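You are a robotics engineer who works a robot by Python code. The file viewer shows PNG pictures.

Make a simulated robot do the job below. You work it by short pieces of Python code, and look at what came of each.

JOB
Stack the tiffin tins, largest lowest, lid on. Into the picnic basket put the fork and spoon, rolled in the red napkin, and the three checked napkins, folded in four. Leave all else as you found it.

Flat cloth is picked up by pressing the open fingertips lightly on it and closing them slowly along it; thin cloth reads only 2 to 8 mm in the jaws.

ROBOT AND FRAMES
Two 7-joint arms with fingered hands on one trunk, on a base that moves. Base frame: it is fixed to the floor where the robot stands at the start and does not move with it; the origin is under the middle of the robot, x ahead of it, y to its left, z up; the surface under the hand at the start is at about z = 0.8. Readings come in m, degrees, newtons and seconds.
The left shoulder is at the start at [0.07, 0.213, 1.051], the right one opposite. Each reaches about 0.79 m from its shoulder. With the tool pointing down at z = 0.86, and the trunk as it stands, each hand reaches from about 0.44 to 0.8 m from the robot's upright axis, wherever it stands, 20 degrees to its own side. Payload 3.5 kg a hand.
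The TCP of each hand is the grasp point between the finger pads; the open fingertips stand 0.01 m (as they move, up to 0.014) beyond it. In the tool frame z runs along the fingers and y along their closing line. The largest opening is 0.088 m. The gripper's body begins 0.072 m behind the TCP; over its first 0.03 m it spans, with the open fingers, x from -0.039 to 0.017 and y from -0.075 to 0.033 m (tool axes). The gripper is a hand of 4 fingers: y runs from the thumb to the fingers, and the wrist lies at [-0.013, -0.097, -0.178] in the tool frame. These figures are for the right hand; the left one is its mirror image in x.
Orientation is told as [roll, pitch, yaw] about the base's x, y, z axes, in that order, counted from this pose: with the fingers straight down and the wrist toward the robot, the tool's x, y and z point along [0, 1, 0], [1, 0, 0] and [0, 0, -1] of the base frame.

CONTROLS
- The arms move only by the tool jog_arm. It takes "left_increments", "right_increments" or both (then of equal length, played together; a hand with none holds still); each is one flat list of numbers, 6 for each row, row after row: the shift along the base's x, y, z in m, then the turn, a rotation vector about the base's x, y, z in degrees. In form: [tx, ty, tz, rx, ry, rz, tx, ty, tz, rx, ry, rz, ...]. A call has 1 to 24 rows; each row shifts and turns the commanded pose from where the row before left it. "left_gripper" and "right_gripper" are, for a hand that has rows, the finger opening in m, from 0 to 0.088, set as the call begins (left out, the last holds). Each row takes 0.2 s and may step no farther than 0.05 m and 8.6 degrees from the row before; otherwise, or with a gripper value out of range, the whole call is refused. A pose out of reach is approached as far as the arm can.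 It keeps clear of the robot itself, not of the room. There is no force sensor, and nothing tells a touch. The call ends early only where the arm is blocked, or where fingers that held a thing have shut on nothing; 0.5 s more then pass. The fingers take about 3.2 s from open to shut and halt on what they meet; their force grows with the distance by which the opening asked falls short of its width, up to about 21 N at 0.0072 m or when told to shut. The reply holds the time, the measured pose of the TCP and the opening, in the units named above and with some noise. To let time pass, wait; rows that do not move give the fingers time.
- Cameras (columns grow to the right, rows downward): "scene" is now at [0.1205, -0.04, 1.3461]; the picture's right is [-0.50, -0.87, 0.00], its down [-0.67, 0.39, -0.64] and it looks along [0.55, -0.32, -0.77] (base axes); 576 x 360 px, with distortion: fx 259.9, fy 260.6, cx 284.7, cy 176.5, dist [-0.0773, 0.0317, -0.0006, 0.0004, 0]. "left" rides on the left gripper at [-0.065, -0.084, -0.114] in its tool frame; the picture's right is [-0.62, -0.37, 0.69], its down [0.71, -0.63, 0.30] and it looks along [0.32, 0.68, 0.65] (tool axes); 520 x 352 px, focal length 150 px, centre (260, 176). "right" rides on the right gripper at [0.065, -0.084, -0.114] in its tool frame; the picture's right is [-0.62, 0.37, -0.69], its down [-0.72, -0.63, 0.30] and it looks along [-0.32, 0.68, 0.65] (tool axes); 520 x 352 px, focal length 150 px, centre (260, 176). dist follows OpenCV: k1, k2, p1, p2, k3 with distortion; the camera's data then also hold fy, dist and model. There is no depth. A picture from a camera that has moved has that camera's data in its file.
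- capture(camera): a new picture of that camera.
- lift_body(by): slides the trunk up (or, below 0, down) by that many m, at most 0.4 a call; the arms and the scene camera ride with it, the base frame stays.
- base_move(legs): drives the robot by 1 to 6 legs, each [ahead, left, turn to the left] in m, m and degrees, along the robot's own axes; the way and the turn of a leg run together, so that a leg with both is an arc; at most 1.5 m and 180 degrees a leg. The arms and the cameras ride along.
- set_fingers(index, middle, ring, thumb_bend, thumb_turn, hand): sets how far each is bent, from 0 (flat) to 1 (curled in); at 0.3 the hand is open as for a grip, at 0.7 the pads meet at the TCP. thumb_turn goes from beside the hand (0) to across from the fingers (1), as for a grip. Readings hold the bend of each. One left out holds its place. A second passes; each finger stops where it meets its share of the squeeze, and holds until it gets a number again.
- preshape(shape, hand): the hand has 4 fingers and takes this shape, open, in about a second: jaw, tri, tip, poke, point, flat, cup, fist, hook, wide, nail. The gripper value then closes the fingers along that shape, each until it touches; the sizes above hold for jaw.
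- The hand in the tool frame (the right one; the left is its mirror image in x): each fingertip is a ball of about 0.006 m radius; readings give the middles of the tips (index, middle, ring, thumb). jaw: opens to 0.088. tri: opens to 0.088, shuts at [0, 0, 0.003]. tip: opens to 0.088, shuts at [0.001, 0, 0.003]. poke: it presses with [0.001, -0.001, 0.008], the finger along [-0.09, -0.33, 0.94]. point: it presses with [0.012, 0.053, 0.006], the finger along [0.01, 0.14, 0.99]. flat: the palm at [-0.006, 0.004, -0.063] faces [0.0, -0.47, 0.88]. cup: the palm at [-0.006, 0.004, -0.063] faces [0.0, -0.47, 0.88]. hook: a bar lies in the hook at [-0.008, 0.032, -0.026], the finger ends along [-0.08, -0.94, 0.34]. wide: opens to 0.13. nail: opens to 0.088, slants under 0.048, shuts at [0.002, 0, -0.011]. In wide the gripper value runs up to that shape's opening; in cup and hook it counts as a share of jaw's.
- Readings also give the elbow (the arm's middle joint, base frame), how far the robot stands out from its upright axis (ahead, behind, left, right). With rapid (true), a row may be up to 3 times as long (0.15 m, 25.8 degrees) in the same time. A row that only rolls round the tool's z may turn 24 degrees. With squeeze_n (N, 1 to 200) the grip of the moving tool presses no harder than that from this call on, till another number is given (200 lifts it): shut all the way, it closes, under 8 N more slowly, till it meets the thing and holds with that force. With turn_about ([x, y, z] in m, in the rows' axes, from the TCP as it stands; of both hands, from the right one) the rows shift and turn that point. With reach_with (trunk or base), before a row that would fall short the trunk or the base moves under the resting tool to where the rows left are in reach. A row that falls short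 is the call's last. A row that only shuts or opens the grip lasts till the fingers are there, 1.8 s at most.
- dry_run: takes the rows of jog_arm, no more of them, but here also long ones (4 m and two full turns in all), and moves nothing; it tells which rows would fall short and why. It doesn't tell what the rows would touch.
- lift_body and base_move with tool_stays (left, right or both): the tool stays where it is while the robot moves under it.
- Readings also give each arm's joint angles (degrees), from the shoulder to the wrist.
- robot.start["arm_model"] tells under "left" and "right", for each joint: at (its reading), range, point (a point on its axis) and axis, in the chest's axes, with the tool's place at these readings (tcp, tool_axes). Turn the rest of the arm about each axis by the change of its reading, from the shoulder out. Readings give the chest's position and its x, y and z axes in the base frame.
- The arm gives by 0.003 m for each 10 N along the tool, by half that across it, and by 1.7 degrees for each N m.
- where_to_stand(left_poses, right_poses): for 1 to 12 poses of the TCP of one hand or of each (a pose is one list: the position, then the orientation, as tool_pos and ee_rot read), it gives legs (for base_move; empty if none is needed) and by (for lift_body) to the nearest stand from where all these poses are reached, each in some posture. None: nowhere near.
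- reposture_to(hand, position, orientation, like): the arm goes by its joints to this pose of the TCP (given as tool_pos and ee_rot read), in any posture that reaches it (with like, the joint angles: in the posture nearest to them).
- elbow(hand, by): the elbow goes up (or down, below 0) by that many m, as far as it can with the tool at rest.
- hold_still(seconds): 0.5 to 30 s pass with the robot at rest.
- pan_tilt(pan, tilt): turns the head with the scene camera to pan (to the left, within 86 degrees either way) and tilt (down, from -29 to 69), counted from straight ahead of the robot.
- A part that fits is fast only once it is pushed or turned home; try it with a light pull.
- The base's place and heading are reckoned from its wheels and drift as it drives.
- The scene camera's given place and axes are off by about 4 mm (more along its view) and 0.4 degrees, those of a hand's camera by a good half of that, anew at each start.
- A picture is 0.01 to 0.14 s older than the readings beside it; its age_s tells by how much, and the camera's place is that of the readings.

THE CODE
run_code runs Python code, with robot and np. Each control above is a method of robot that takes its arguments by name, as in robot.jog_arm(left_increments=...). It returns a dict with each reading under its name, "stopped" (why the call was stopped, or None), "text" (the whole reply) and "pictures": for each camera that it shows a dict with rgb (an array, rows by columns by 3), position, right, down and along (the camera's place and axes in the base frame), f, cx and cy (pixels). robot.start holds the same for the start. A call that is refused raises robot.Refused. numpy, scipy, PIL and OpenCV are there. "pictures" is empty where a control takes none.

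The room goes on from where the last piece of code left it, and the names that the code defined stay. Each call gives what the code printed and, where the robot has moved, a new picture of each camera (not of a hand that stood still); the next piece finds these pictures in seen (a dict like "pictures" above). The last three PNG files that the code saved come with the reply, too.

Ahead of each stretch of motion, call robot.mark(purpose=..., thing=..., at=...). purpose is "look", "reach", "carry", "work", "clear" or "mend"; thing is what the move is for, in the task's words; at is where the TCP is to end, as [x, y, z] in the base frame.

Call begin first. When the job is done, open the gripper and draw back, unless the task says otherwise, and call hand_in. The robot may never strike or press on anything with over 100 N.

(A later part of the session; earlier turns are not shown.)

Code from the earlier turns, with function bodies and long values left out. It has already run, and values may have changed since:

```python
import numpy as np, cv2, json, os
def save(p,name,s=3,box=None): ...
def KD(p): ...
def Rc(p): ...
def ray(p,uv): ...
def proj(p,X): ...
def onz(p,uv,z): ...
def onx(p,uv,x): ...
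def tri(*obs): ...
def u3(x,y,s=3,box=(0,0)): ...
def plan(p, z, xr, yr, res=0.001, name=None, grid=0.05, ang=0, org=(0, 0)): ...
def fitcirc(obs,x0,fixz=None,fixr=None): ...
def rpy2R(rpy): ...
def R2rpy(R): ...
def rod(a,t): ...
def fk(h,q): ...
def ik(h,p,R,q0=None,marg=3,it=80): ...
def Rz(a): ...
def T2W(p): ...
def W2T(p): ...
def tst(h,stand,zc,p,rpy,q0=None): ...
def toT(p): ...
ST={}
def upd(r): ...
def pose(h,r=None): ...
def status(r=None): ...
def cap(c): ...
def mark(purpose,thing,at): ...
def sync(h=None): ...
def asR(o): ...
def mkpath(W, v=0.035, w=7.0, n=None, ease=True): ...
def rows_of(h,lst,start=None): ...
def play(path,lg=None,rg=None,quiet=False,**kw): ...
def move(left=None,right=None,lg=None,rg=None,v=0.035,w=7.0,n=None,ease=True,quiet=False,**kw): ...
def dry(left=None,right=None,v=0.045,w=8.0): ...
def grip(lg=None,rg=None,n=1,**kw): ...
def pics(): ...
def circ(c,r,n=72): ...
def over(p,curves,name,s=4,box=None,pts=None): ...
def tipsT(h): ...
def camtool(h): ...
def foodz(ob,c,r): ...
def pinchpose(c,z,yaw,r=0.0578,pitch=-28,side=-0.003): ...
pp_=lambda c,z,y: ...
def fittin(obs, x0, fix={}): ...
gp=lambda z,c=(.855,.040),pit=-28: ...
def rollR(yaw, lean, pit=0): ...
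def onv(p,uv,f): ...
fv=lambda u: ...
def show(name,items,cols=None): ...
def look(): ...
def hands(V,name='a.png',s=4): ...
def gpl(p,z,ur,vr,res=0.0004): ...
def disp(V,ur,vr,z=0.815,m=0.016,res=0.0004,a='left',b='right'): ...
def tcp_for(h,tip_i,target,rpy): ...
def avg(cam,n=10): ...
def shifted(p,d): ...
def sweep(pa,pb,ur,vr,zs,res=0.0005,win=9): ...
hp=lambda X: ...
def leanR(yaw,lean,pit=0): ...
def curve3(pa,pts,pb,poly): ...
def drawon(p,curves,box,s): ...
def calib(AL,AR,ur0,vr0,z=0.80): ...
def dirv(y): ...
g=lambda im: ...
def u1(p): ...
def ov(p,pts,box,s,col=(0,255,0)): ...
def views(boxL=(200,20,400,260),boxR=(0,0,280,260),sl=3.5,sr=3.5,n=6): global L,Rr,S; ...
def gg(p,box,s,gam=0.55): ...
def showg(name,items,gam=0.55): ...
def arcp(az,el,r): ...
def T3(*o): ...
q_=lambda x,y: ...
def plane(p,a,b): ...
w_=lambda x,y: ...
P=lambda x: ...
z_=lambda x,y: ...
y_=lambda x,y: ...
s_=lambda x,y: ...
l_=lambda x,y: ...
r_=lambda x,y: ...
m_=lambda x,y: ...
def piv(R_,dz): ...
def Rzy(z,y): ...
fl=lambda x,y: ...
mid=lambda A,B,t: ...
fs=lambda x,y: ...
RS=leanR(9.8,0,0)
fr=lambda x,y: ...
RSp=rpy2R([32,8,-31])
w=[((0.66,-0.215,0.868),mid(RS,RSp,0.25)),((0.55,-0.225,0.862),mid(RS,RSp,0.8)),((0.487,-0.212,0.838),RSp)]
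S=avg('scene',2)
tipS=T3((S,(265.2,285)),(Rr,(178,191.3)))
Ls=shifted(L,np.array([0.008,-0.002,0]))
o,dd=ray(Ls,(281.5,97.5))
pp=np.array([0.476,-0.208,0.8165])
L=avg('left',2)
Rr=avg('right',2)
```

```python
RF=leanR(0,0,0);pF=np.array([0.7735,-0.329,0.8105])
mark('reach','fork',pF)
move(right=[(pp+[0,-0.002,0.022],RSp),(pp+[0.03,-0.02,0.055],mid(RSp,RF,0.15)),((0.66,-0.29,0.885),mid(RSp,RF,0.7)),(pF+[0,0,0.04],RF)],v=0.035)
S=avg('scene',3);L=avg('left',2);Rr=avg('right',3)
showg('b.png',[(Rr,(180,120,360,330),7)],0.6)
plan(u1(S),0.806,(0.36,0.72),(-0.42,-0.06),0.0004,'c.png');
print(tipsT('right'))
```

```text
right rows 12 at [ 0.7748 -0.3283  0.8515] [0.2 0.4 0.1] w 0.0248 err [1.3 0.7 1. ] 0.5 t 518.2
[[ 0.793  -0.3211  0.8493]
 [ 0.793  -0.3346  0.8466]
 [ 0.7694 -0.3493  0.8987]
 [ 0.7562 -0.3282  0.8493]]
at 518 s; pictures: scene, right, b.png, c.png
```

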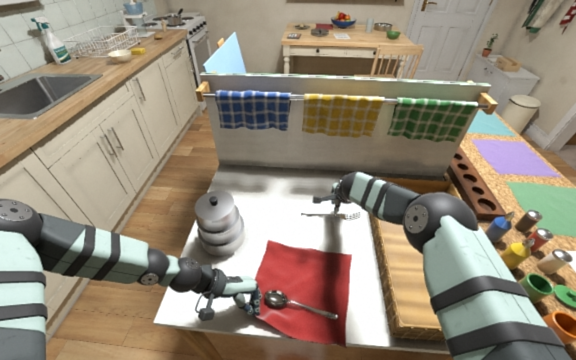

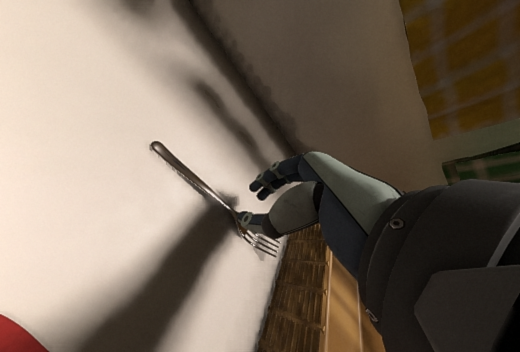

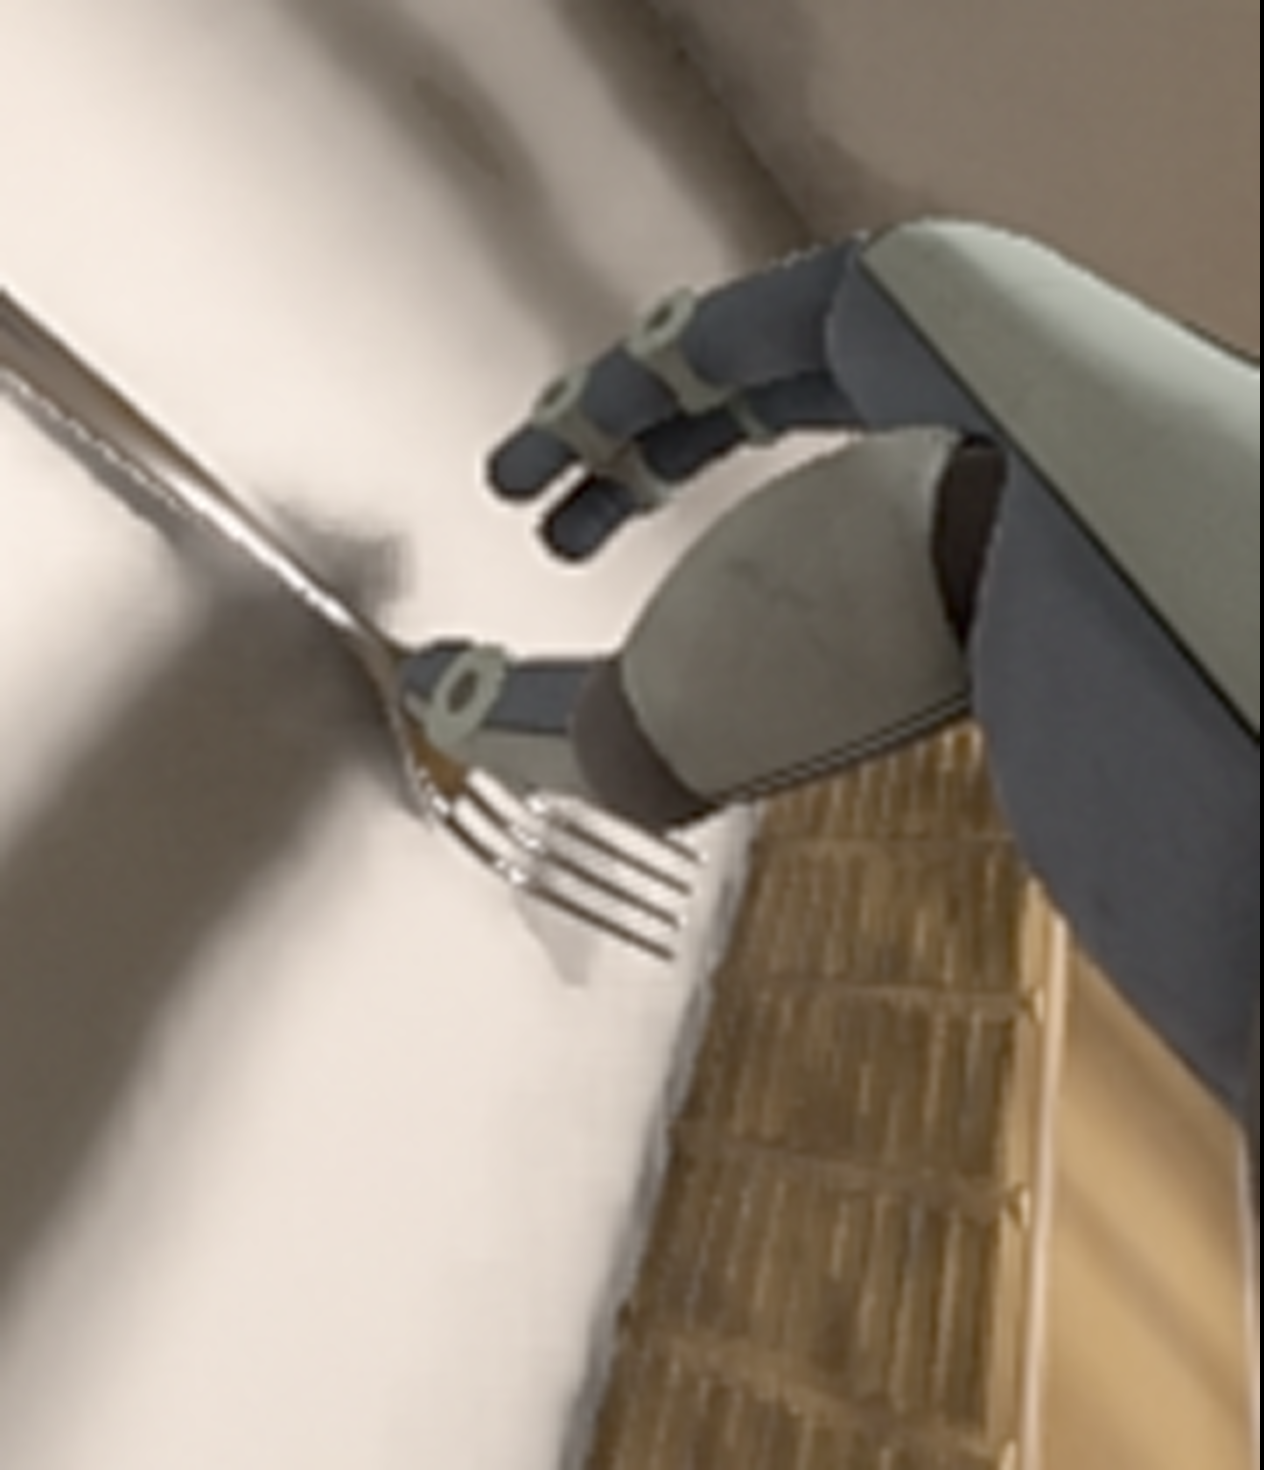

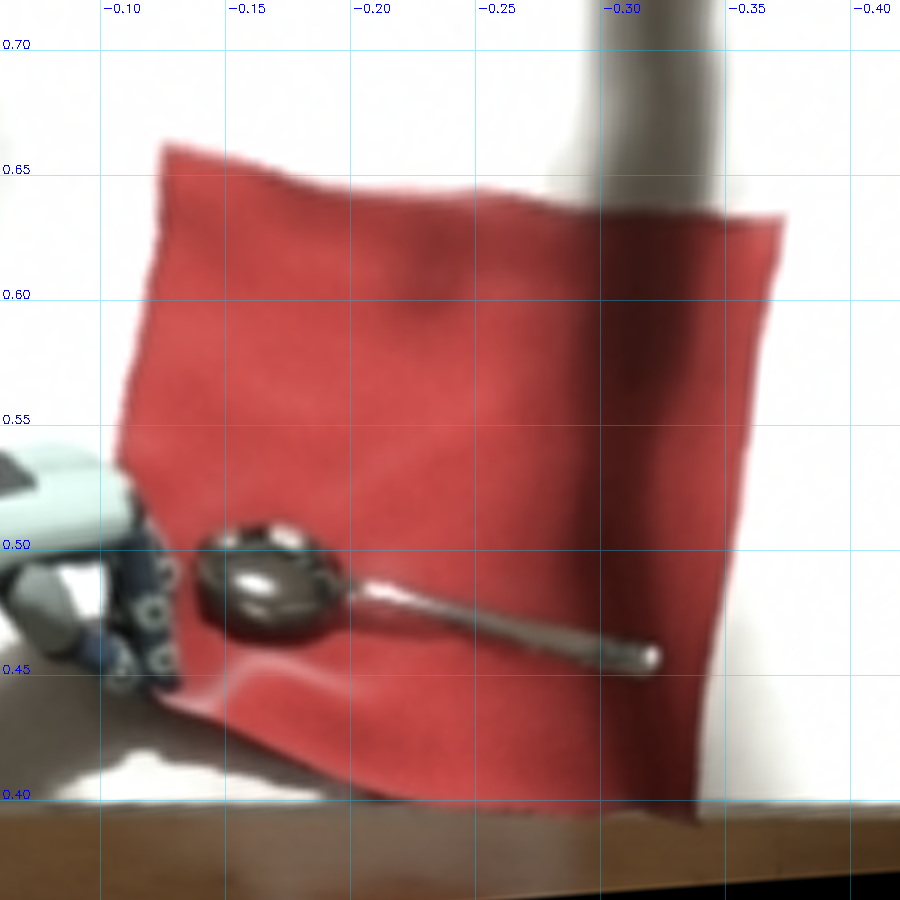

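```python
fr=lambda x,y:(180+x/7-.5,120+y/7-.5)
for q,z in [((200,500),0.810),((330,610),0.812),((375,655),0.8115),((405,715),0.809),((690,905),0.823)]: print(q,onz(Rr,fr(*q),z))
print(onz(Rr,(152,143),0.805))
```

```text
(200, 500) [ 0.7746 -0.2942  0.81  ]
(330, 610) [ 0.7751 -0.3227  0.812 ]
(375, 655) [ 0.775  -0.3345  0.8115]
(405, 715) [ 0.7719 -0.3467  0.809 ]
(690, 905) [ 0.7759 -0.4129  0.823 ]
[ 0.7736 -0.2217  0.805 ]
at 518 s; pictures: none, as the robot has not moved
```

```python
pF=np.array([0.7733,-0.3315,0.8108])
move(right=[(pF+[0,0,0.012],RF),(pF,RF)],v=0.010)
move(right=[(pF+[0,0,-0.0003],RF)],rg=0.0,n=1,squeeze_n=10)
grip(rg=0.0)
Rr=avg('right',2);R1=Rr
print(tipsT('right'))
mark('carry','fork',(0.504,-0.236,0.816))
move(right=[(pF+[-0.004,0.004,0.03],RF)],v=0.010)
S=avg('scene',2);L=avg('left',2);Rr=avg('right',2)
showg('b.png',[(R1,(150,110,330,310),5),(Rr,(150,110,330,310),5)],0.6)
showg('a.png',[(L,(130,80,230,180),8),(S,(290,180,380,240),10)],0.7)
```

```text
right rows 5 at [ 0.7756 -0.3317  0.8126] [0.2 0.1 0.1] w 0.0248 err [ 2.3 -0.2  1.8] 0.2 t 523.1
right rows 1 at [ 0.7749 -0.3316  0.8117] [0.2 0.2 0.1] w 0.001 err [ 1.6 -0.1  1.2] 0.3 t 524.8
right rows 1 at [ 0.7752 -0.3317  0.8118] [0.2 0.1 0.1] w 0.0 err [ 1.9 -0.2  1.3] 0.2 t 525.9
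[[ 0.7791 -0.325   0.8102]
 [ 0.7765 -0.3383  0.8101]
 [ 0.7717 -0.3527  0.8665]
 [ 0.7731 -0.3318  0.8111]]
right rows 5 at [ 0.7702 -0.3276  0.843 ] [0.2 0.1 0.1] w 0.0 err [ 0.9 -0.1  2.2] 0.2 t 527.4
at 527 s; pictures: scene, right, b.png, a.png
```

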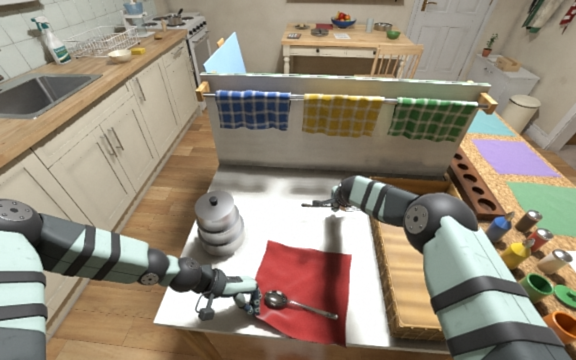

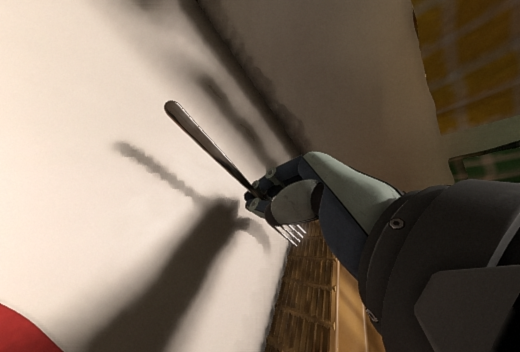

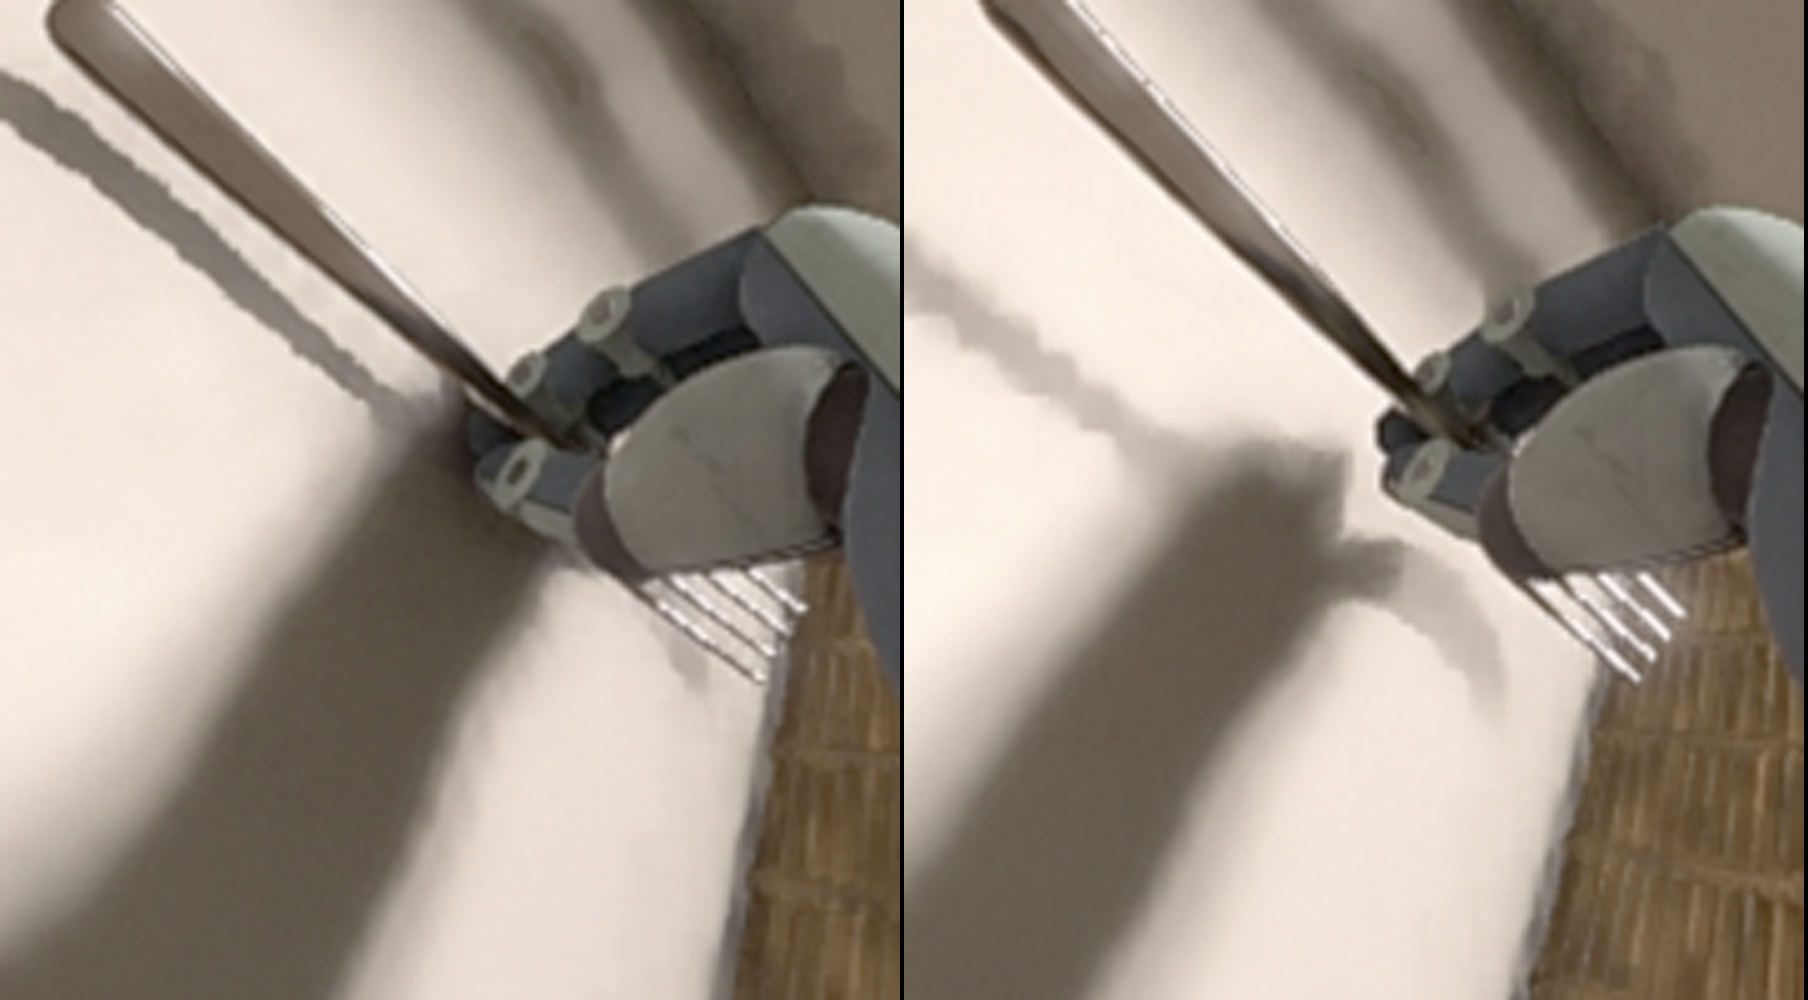

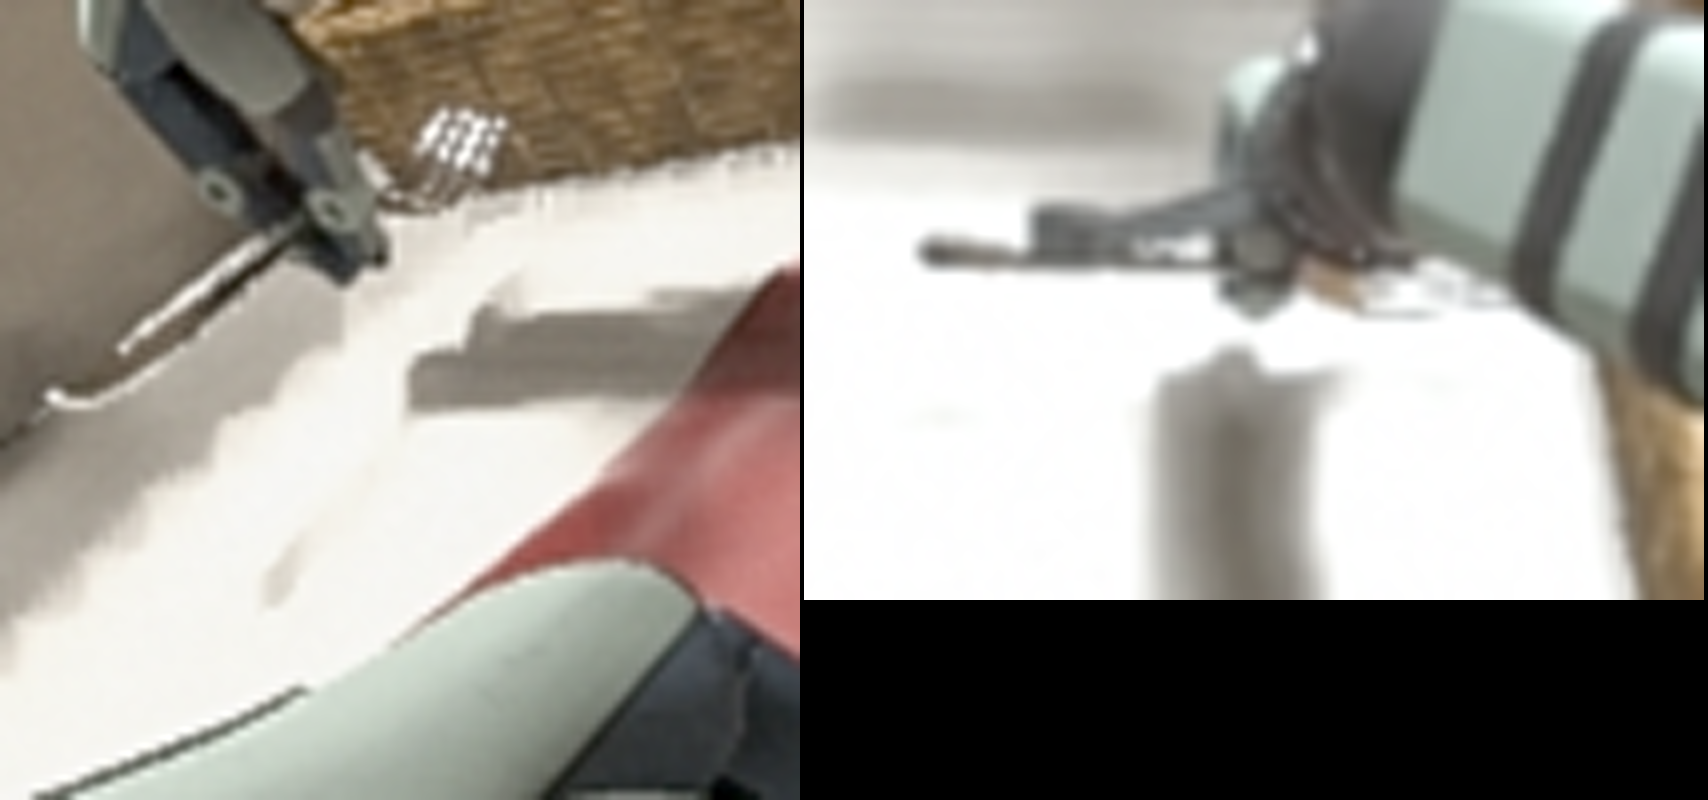

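```python
Ls=shifted(L,np.array([0.008,-0.002,0]))
hF=T3((S,(301.5,205)),(Rr,(167,102)));print(hF,T3((Ls,(135.5,130)),(Rr,(167,102))))
tF=T3((Ls,(188.5,94)),(Rr,(302,239.5)));print(tF)
print(pose('right')[0])
```

```text
(array([ 0.7656, -0.2197,  0.8604]), [0.0004, 0.0004]) (array([ 0.7634, -0.2213,  0.8628]), [0.0008, 0.0008])
(array([ 0.7866, -0.4185,  0.8443]), [0.0014, 0.0014])
[ 0.7702 -0.3276  0.843 ]
at 527 s; pictures: none, as the robot has not moved
```

```python
RFp=leanR(-16.5,2,0);pq=np.array([0.5005,-0.231,0.8135])
w=[((0.70,-0.30,0.852),mid(RF,RFp,0.3)),((0.56,-0.245,0.848),mid(RF,RFp,0.9)),(pq+[0.004,0,0.012],RFp)]
dry(right=w+[(pq,RFp)])
move(right=w,v=0.022,w=5)
S=avg('scene',2);L=avg('left',2);Rr=avg('right',2)
showg('b.png',[(Rr,(100,60,380,330),4),(L,(160,60,380,260),4)],0.6)
print(tipsT('right'))
```

```text
every row is in reach
right fingertips at the last pose, as now bent (base frame): [[0.459, -0.311, 0.813], [0.451, -0.323, 0.814], [0.441, -0.332, 0.871], [0.451, -0.315, 0.814]]
right rows 15 at [ 0.5062 -0.2313  0.8275] [ -2.   -0.  -16.1] w 0.0 err [ 1.7 -0.3  2. ] 0.4 t 535.0
[[ 0.5118 -0.226   0.8257]
 [ 0.5056 -0.2381  0.826 ]
 [ 0.4975 -0.2485  0.883 ]
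 [ 0.5041 -0.2309  0.8268]]
at 535 s; pictures: scene, right
```

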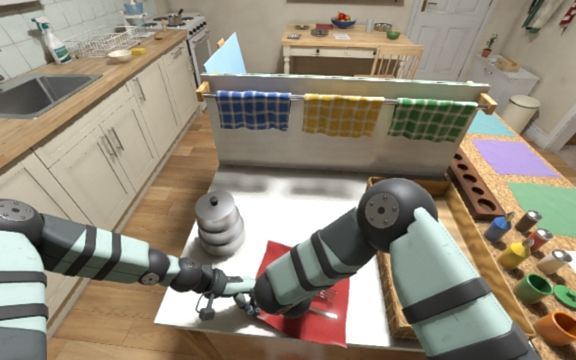

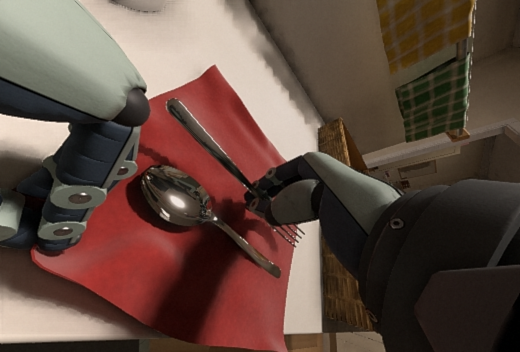

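```python
showg('b.png',[(Rr,(100,60,380,330),4),(L,(160,60,380,260),4)],0.6)
for q,z in [((170,100),0.845),((302,237),0.828),((145,172),0.815),((277,275),0.81)]: print(q,onz(Rr,q,z))
```

```text
(170, 100) [ 0.5318 -0.1272  0.845 ]
(302, 237) [ 0.5021 -0.3296  0.828 ]
(145, 172) [ 0.4903 -0.1414  0.815 ]
(277, 275) [ 0.4529 -0.3078  0.81  ]
at 535 s; pictures: none, as the robot has not moved
```

```python
pq=np.array([0.4985,-0.229,0.8135])
move(right=[(pq,RFp)],v=0.006)
mark('clear','fork',pq+[0,0,0.04])
move(right=[(pq+[0.002,0,0.0005],RFp)],rg=0.022,n=1)
grip(rg=0.022)
Rr=avg('right',2);L=avg('left',2)
showg('b.png',[(Rr,(100,60,380,330),4),(L,(160,60,380,260),4)],0.6)
print(tipsT('right'))
```

```text
right rows 4 at [ 0.4994 -0.2288  0.8155] [ -2.   -0.  -16.1] w 0.0 err [0.9 0.2 2. ] 0.4 t 539.1
right rows 1 at [ 0.5015 -0.2286  0.8158] [ -2.   -0.  -16.1] w 0.0119 err [1.  0.4 1.8] 0.4 t 539.8
right rows 1 at [ 0.5016 -0.2288  0.8161] [ -2.   -0.  -16.1] w 0.0199 err [1.1 0.2 2.1] 0.4 t 540.2
[[ 0.52   -0.2258  0.812 ]
 [ 0.516  -0.2407  0.8129]
 [ 0.4911 -0.2456  0.8633]
 [ 0.4854 -0.2244  0.8132]]
at 540 s; pictures: scene, right
```

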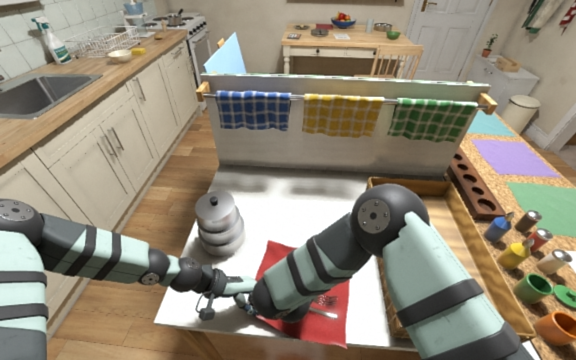

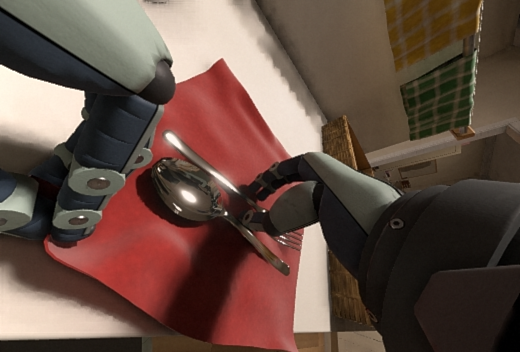

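```python
RK=leanR(38,-15,-10)
pk=np.array([0.394,-0.335,0.813])
dry(right=[(pq+[0.002,0,0.035],RFp),((0.45,-0.30,0.875),mid(RFp,RK,0.55)),(pk+[0,0,0.045],RK),(pk,RK)])
```

```text
right hand would fall short: row 7 (row 7: joint 4 at its end (1 is at the shoulder); short by 0.019 m and 5.0 degrees; another posture of the arm reaches the last pose; with reach_with the robot looks for a place from which the rows are in reach)
right fingertips at the last pose, as now bent (base frame): [[0.341, -0.385, 0.816], [0.348, -0.398, 0.813], [0.332, -0.434, 0.852], [0.315, -0.406, 0.809]]
at 544 s; pictures: scene
```

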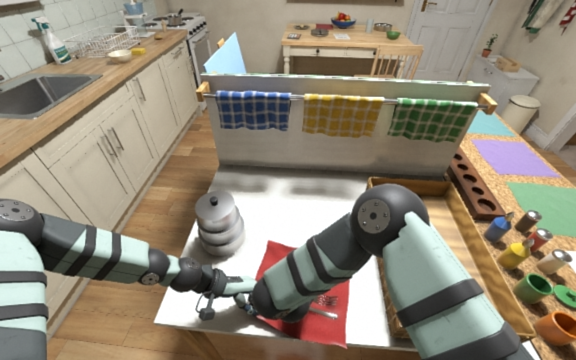

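```python
RK=leanR(42,-25,0)
dry(right=[(pq+[0.002,0,0.035],RFp),((0.465,-0.29,0.868),mid(RFp,RK,0.55)),(pk+[0.005,-0.005,0.035],RK),(pk,RK),((0.42,-0.335,0.85),RK),((0.50,-0.345,0.83),leanR(10,-25,-20))])
print(pk+RK@[-0.013,-0.097,-0.178],pk+RK@[-0.039,-0.075,-0.09],pk+RK@[-0.039,0.03,-0.08])
```

```text
every row is in reach
right fingertips at the last pose, as now bent (base frame): [[0.45, -0.422, 0.837], [0.449, -0.436, 0.832], [0.411, -0.465, 0.86], [0.417, -0.425, 0.824]]
[ 0.3801 -0.4646  0.9688] [ 0.3874 -0.4397  0.8781] [ 0.4626 -0.3663  0.869 ]
at 547 s; pictures: scene
```

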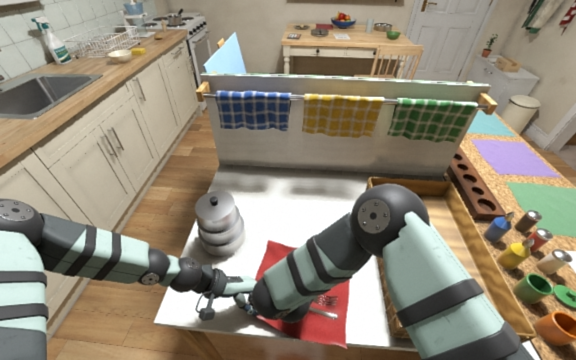

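```python
mark('reach','red napkin corner',pk)
move(right=[(pq+[0.002,0,0.035],RFp),((0.465,-0.29,0.868),mid(RFp,RK,0.55)),(pk+[0.005,-0.005,0.035],RK)],rg=0.03,v=0.03)
S=avg('scene',3);L=avg('left',3);Rr=avg('right',3)
showg('b.png',[(Rr,(120,60,380,330),4),(L,(180,60,380,260),4)],0.6)
plan(u1(S),0.808,(0.36,0.70),(-0.42,-0.06),0.0004,'c.png');
print(tipsT('right'))
```

```text
right rows 12 at [ 0.4005 -0.3415  0.8501] [25.1 -0.3 42.2] w 0.028 err [ 1.5 -1.5  2.1] 0.4 t 550.3
[[ 0.4097 -0.3205  0.8497]
 [ 0.4194 -0.3313  0.8443]
 [ 0.4221 -0.3738  0.8834]
 [ 0.3836 -0.3555  0.8479]]
at 550 s; pictures: scene, right, b.png, c.png
```

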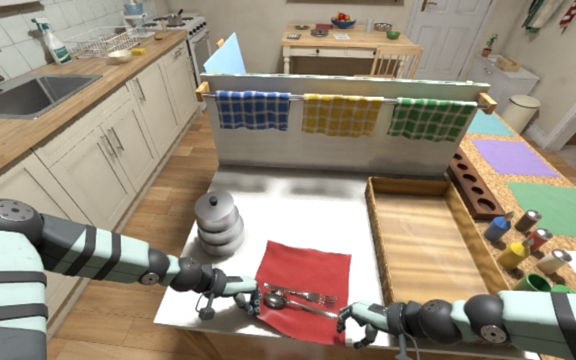

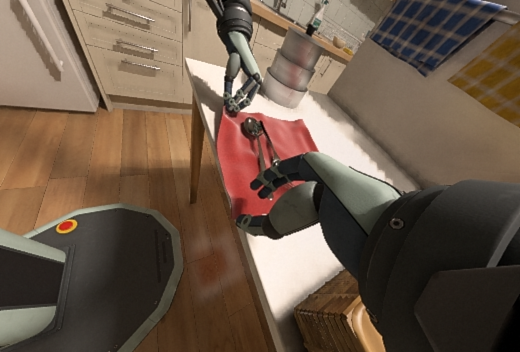

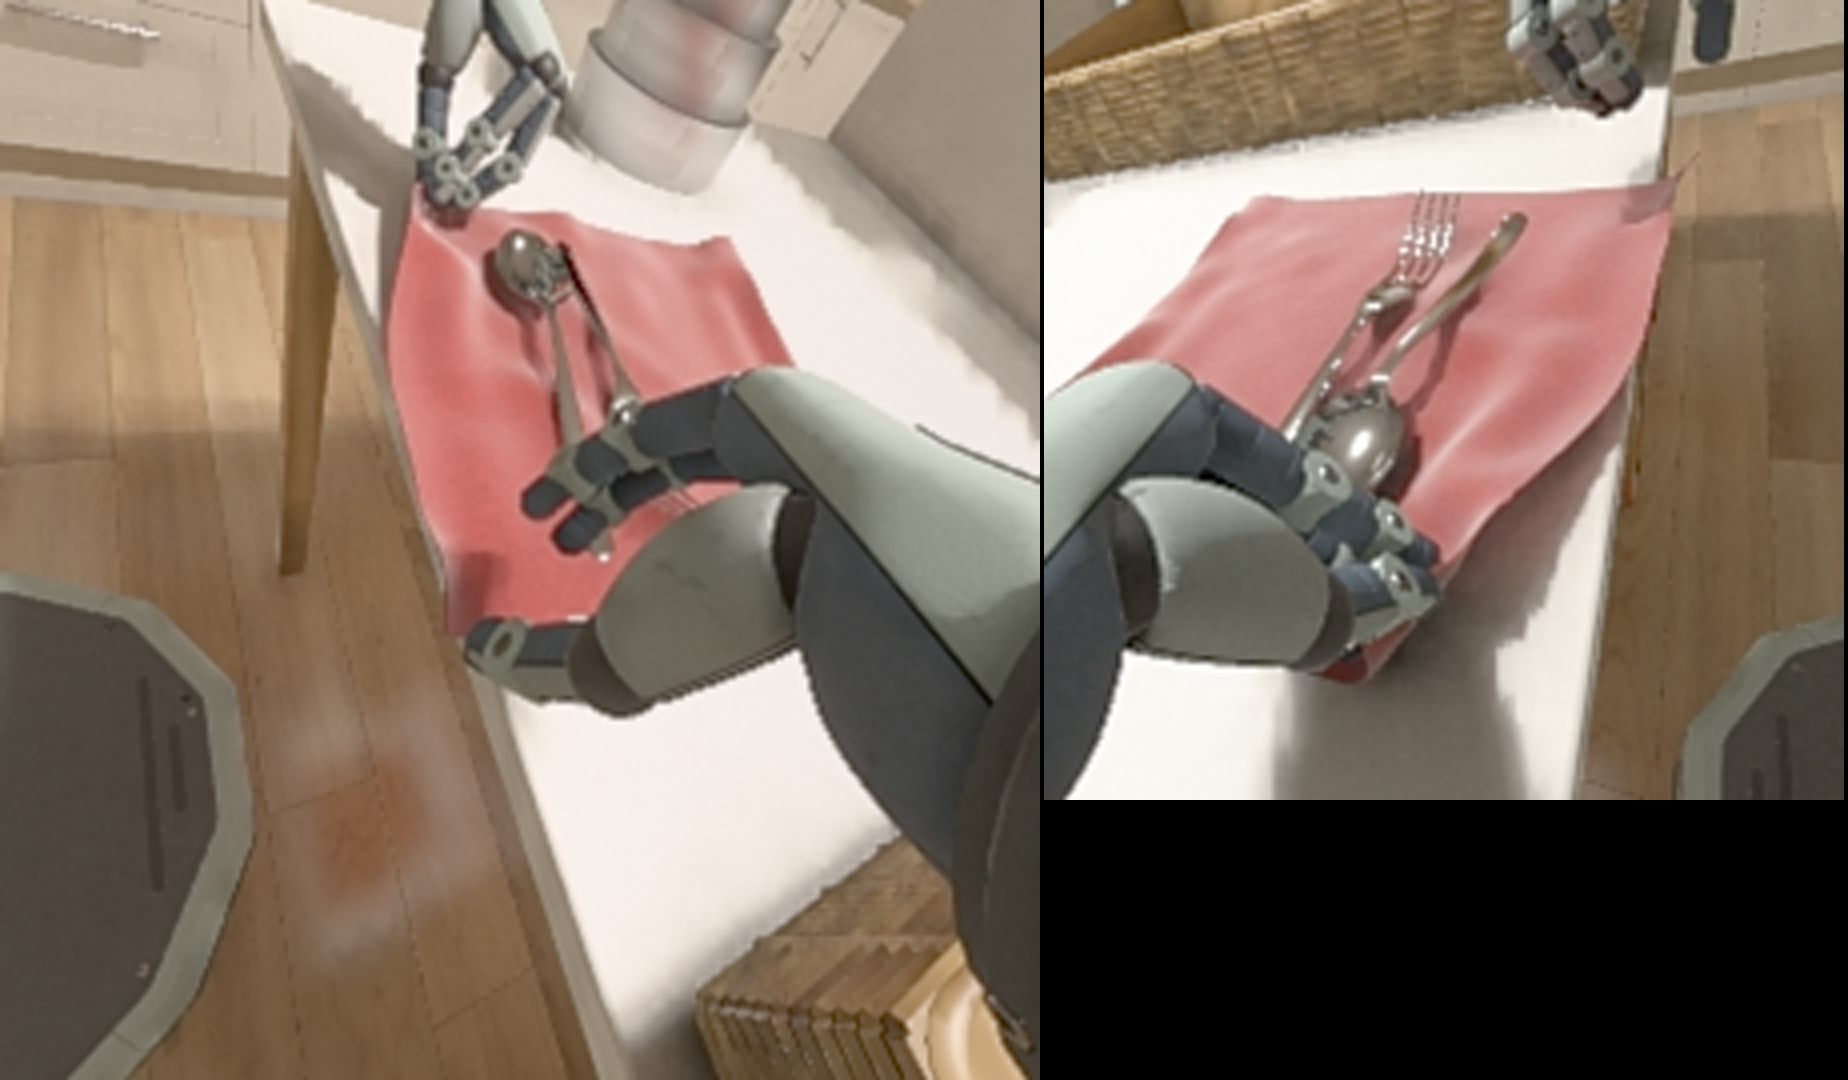

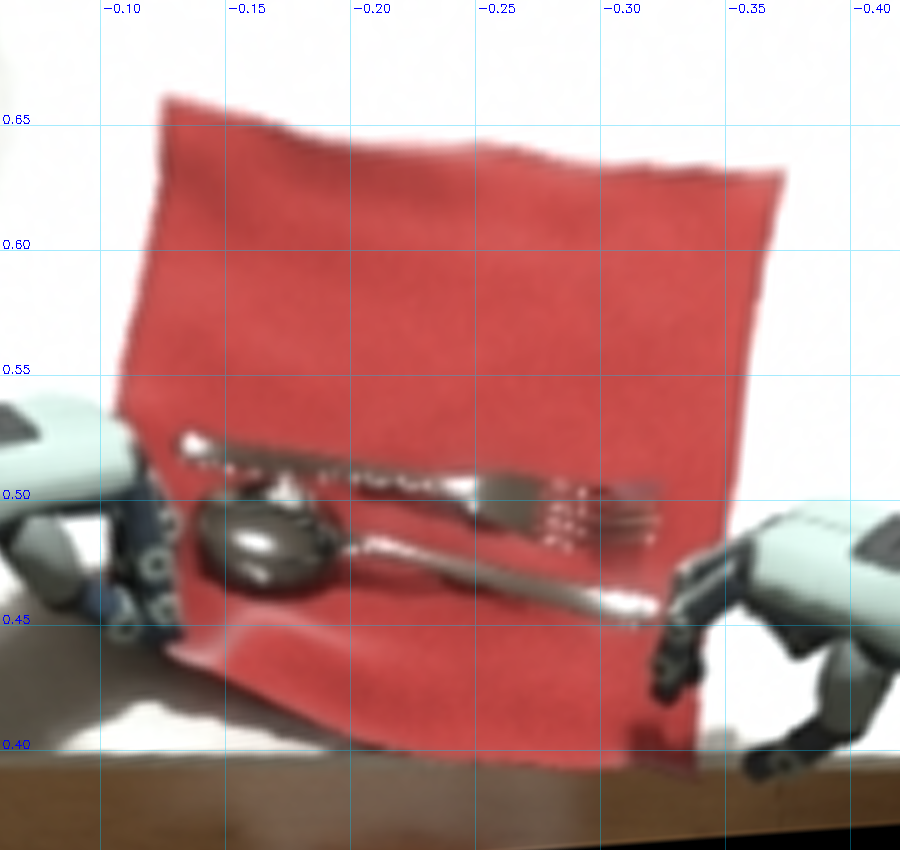

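```python
Ls=shifted(L,np.array([0.005,-0.002,0]))
print(T3((Rr,(232.3,219)),(Ls,(344,98))),T3((Rr,(232.3,219)),(S,(346.5,347))))
showg('b.png',[(Rr,(215,170,285,240),12),(L,(310,70,360,130),14)],0.6)
# table edge in the right frame
for q in [(226,175),(240,235),(262,290)]: print(onz(Rr,q,0.80))
```

```text
(array([ 0.3831, -0.3394,  0.816 ]), [0.0037, 0.0037]) (array([ 0.3882, -0.3392,  0.8141]), [0.0006, 0.0006])
[ 0.4044 -0.2685  0.8   ]
[ 0.3957 -0.3571  0.8   ]
[ 0.3995 -0.4165  0.8   ]
at 550 s; pictures: b.png
```

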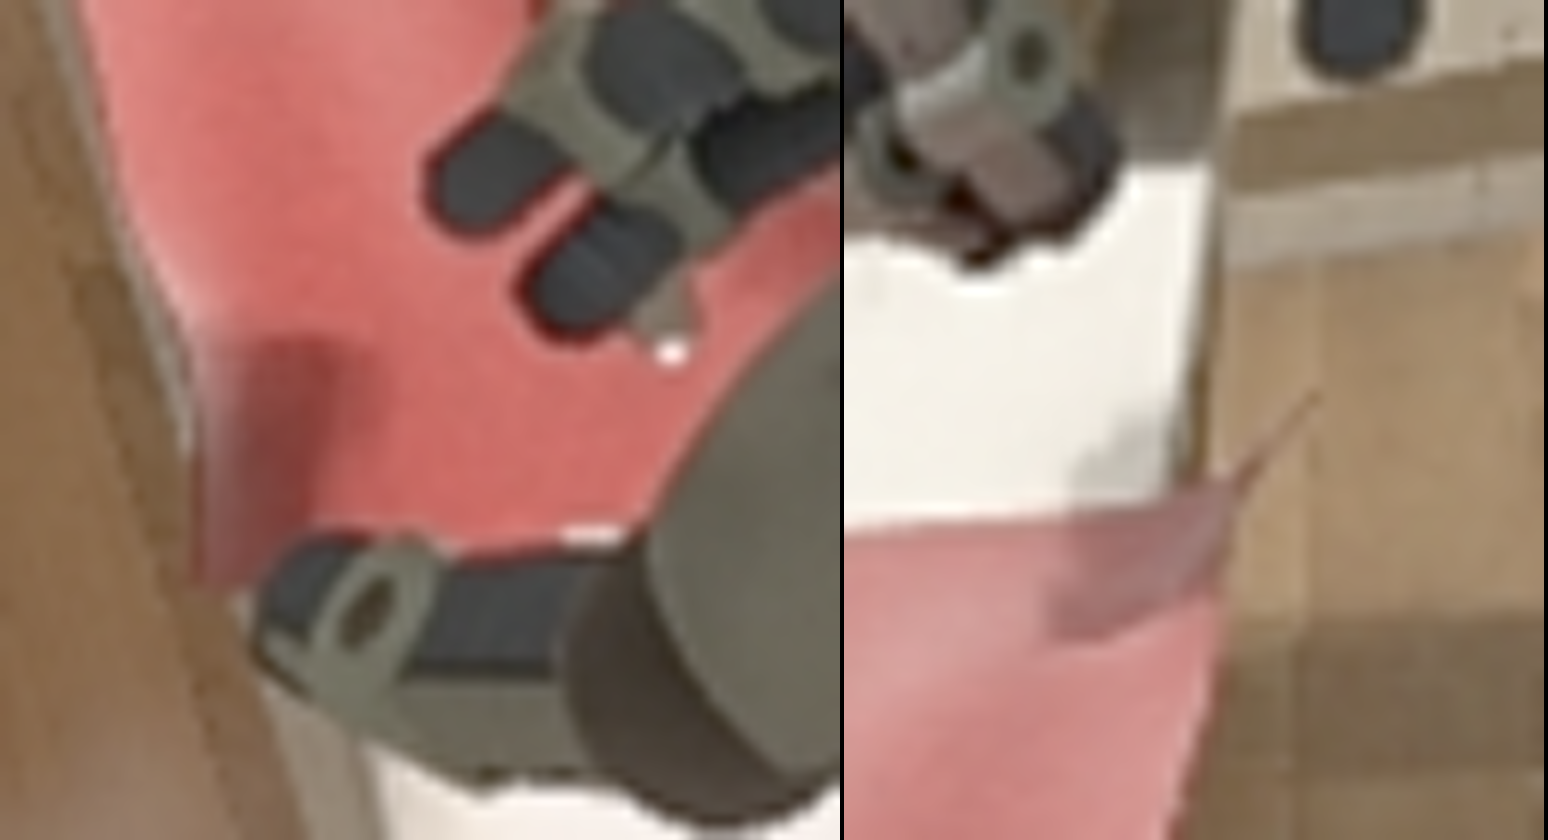

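```python
RK2=leanR(40,-22,-5)
ft=np.array(ST['right_fingertips']);fm=(ft[0]+ft[1])/2
p0=np.array([0.4065,-0.3235,0])-RK2@fm; p0[2]=0.8088-(RK2@ft[1])[2]-0.0015
p0[:2]-=[0.0012,-0.001]
print(p0,(ft@RK2.T+p0).round(4))
move(right=[(p0+[0,0,0.012],RK2),(p0,RK2)],v=0.010)
print(tipsT('right'))
Rr=avg('right',2);L=avg('left',2)
showg('b.png',[(Rr,(205,160,305,260),9),(L,(300,65,365,135),13)],0.6)
```

```text
[ 0.3899 -0.337   0.8112] [[ 0.4006 -0.3167  0.8119]
 [ 0.41   -0.3283  0.8073]
 [ 0.406  -0.371   0.8459]
 [ 0.3724 -0.3497  0.8073]]
right rows 5 at [ 0.3908 -0.3378  0.8135] [21.9 -4.7 38.5] w 0.028 err [ 0.9 -0.8  2.3] 0.4 t 555.4
[[ 0.4014 -0.3175  0.8142]
 [ 0.4108 -0.329   0.8097]
 [ 0.407  -0.3717  0.8484]
 [ 0.3733 -0.3506  0.8096]]
at 555 s; pictures: scene, right, b.png
```

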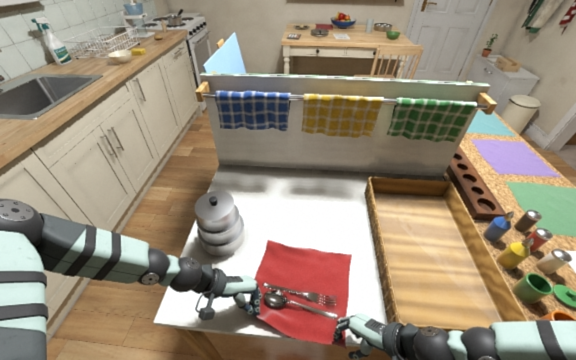

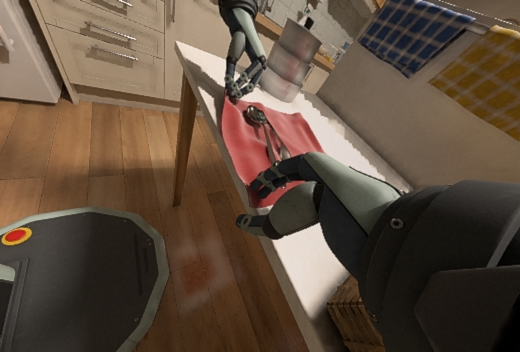

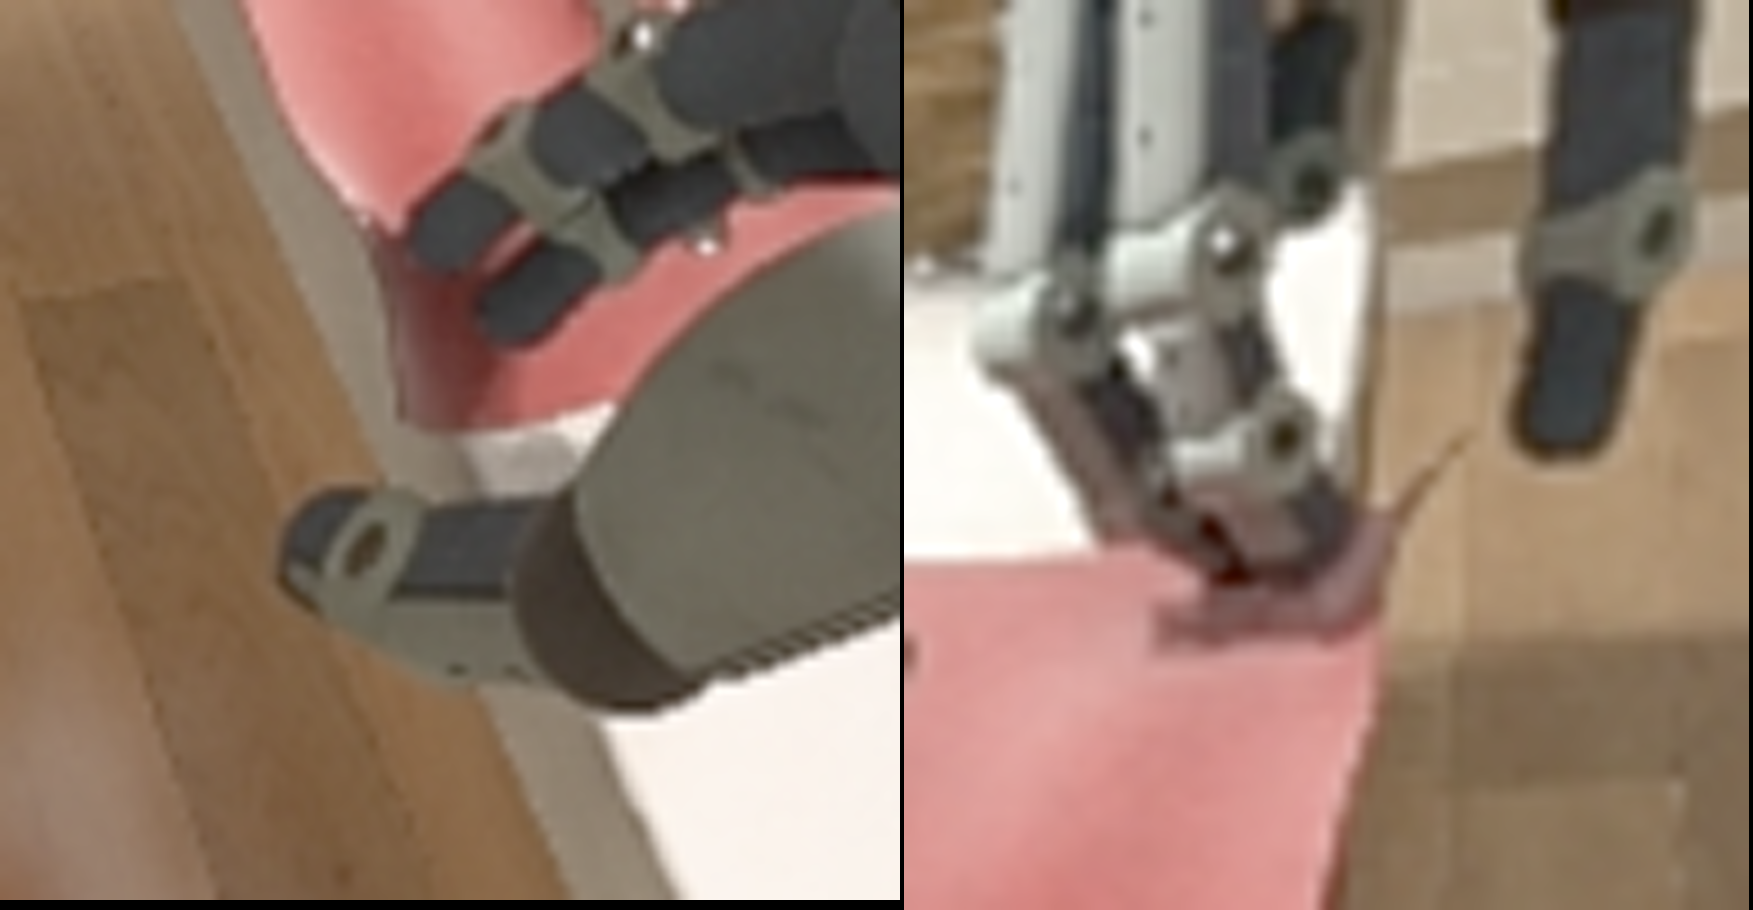

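```python
y=RK2[:,1].copy();y[2]=0
p1=p0+y*0.015+[0,0,-0.0012]
move(right=[(p0+y*0.003+[0,0,-0.002],RK2),(p1,RK2)],rg=0.0,n=6,ease=False,squeeze_n=10)
grip(rg=0.0)
print(tipsT('right'))
mark('work','red napkin',(0.495,-0.34,0.83))
RL4=leanR(-35,25,-8);RR4=leanR(25,-22,-8)
move(left=[((0.441,-0.115,0.838),RL4)],right=[((0.418,-0.334,0.836),RR4)],v=0.012)
S=avg('scene',3);L=avg('left',3);Rr=avg('right',3)
showg('b.png',[(Rr,(120,60,380,330),4),(L,(180,60,380,260),4)],0.6)
plan(u1(S),0.808,(0.36,0.70),(-0.42,-0.06),0.0004,'c.png');
```

```text
right rows 6 at [ 0.404  -0.3284  0.8144] [22.  -4.9 38.4] w 0.0 err [ 2.4 -0.7  4.4] 0.4 t 560.7
right rows 1 at [ 0.4034 -0.3288  0.8131] [22.  -4.8 38.4] w 0.0 err [ 1.7 -1.   3.1] 0.3 t 561.4
[[ 0.3983 -0.3212  0.8142]
 [ 0.4076 -0.3325  0.8089]
 [ 0.42   -0.3642  0.8519]
 [ 0.4008 -0.3277  0.8102]]
left rows 4 at [ 0.4423 -0.1156  0.8392] [-25.1  -7.3 -31.6] w 0.0 err [ 1.3 -0.6  1.2] 0.1 t 563.4
right rows 4 at [ 0.419  -0.3339  0.8375] [22.2 -7.1 22.4] w 0.0 err [1.  0.1 1.5] 0.5 t 563.4
at 564 s; pictures: scene, right, left, b.png, c.png
```

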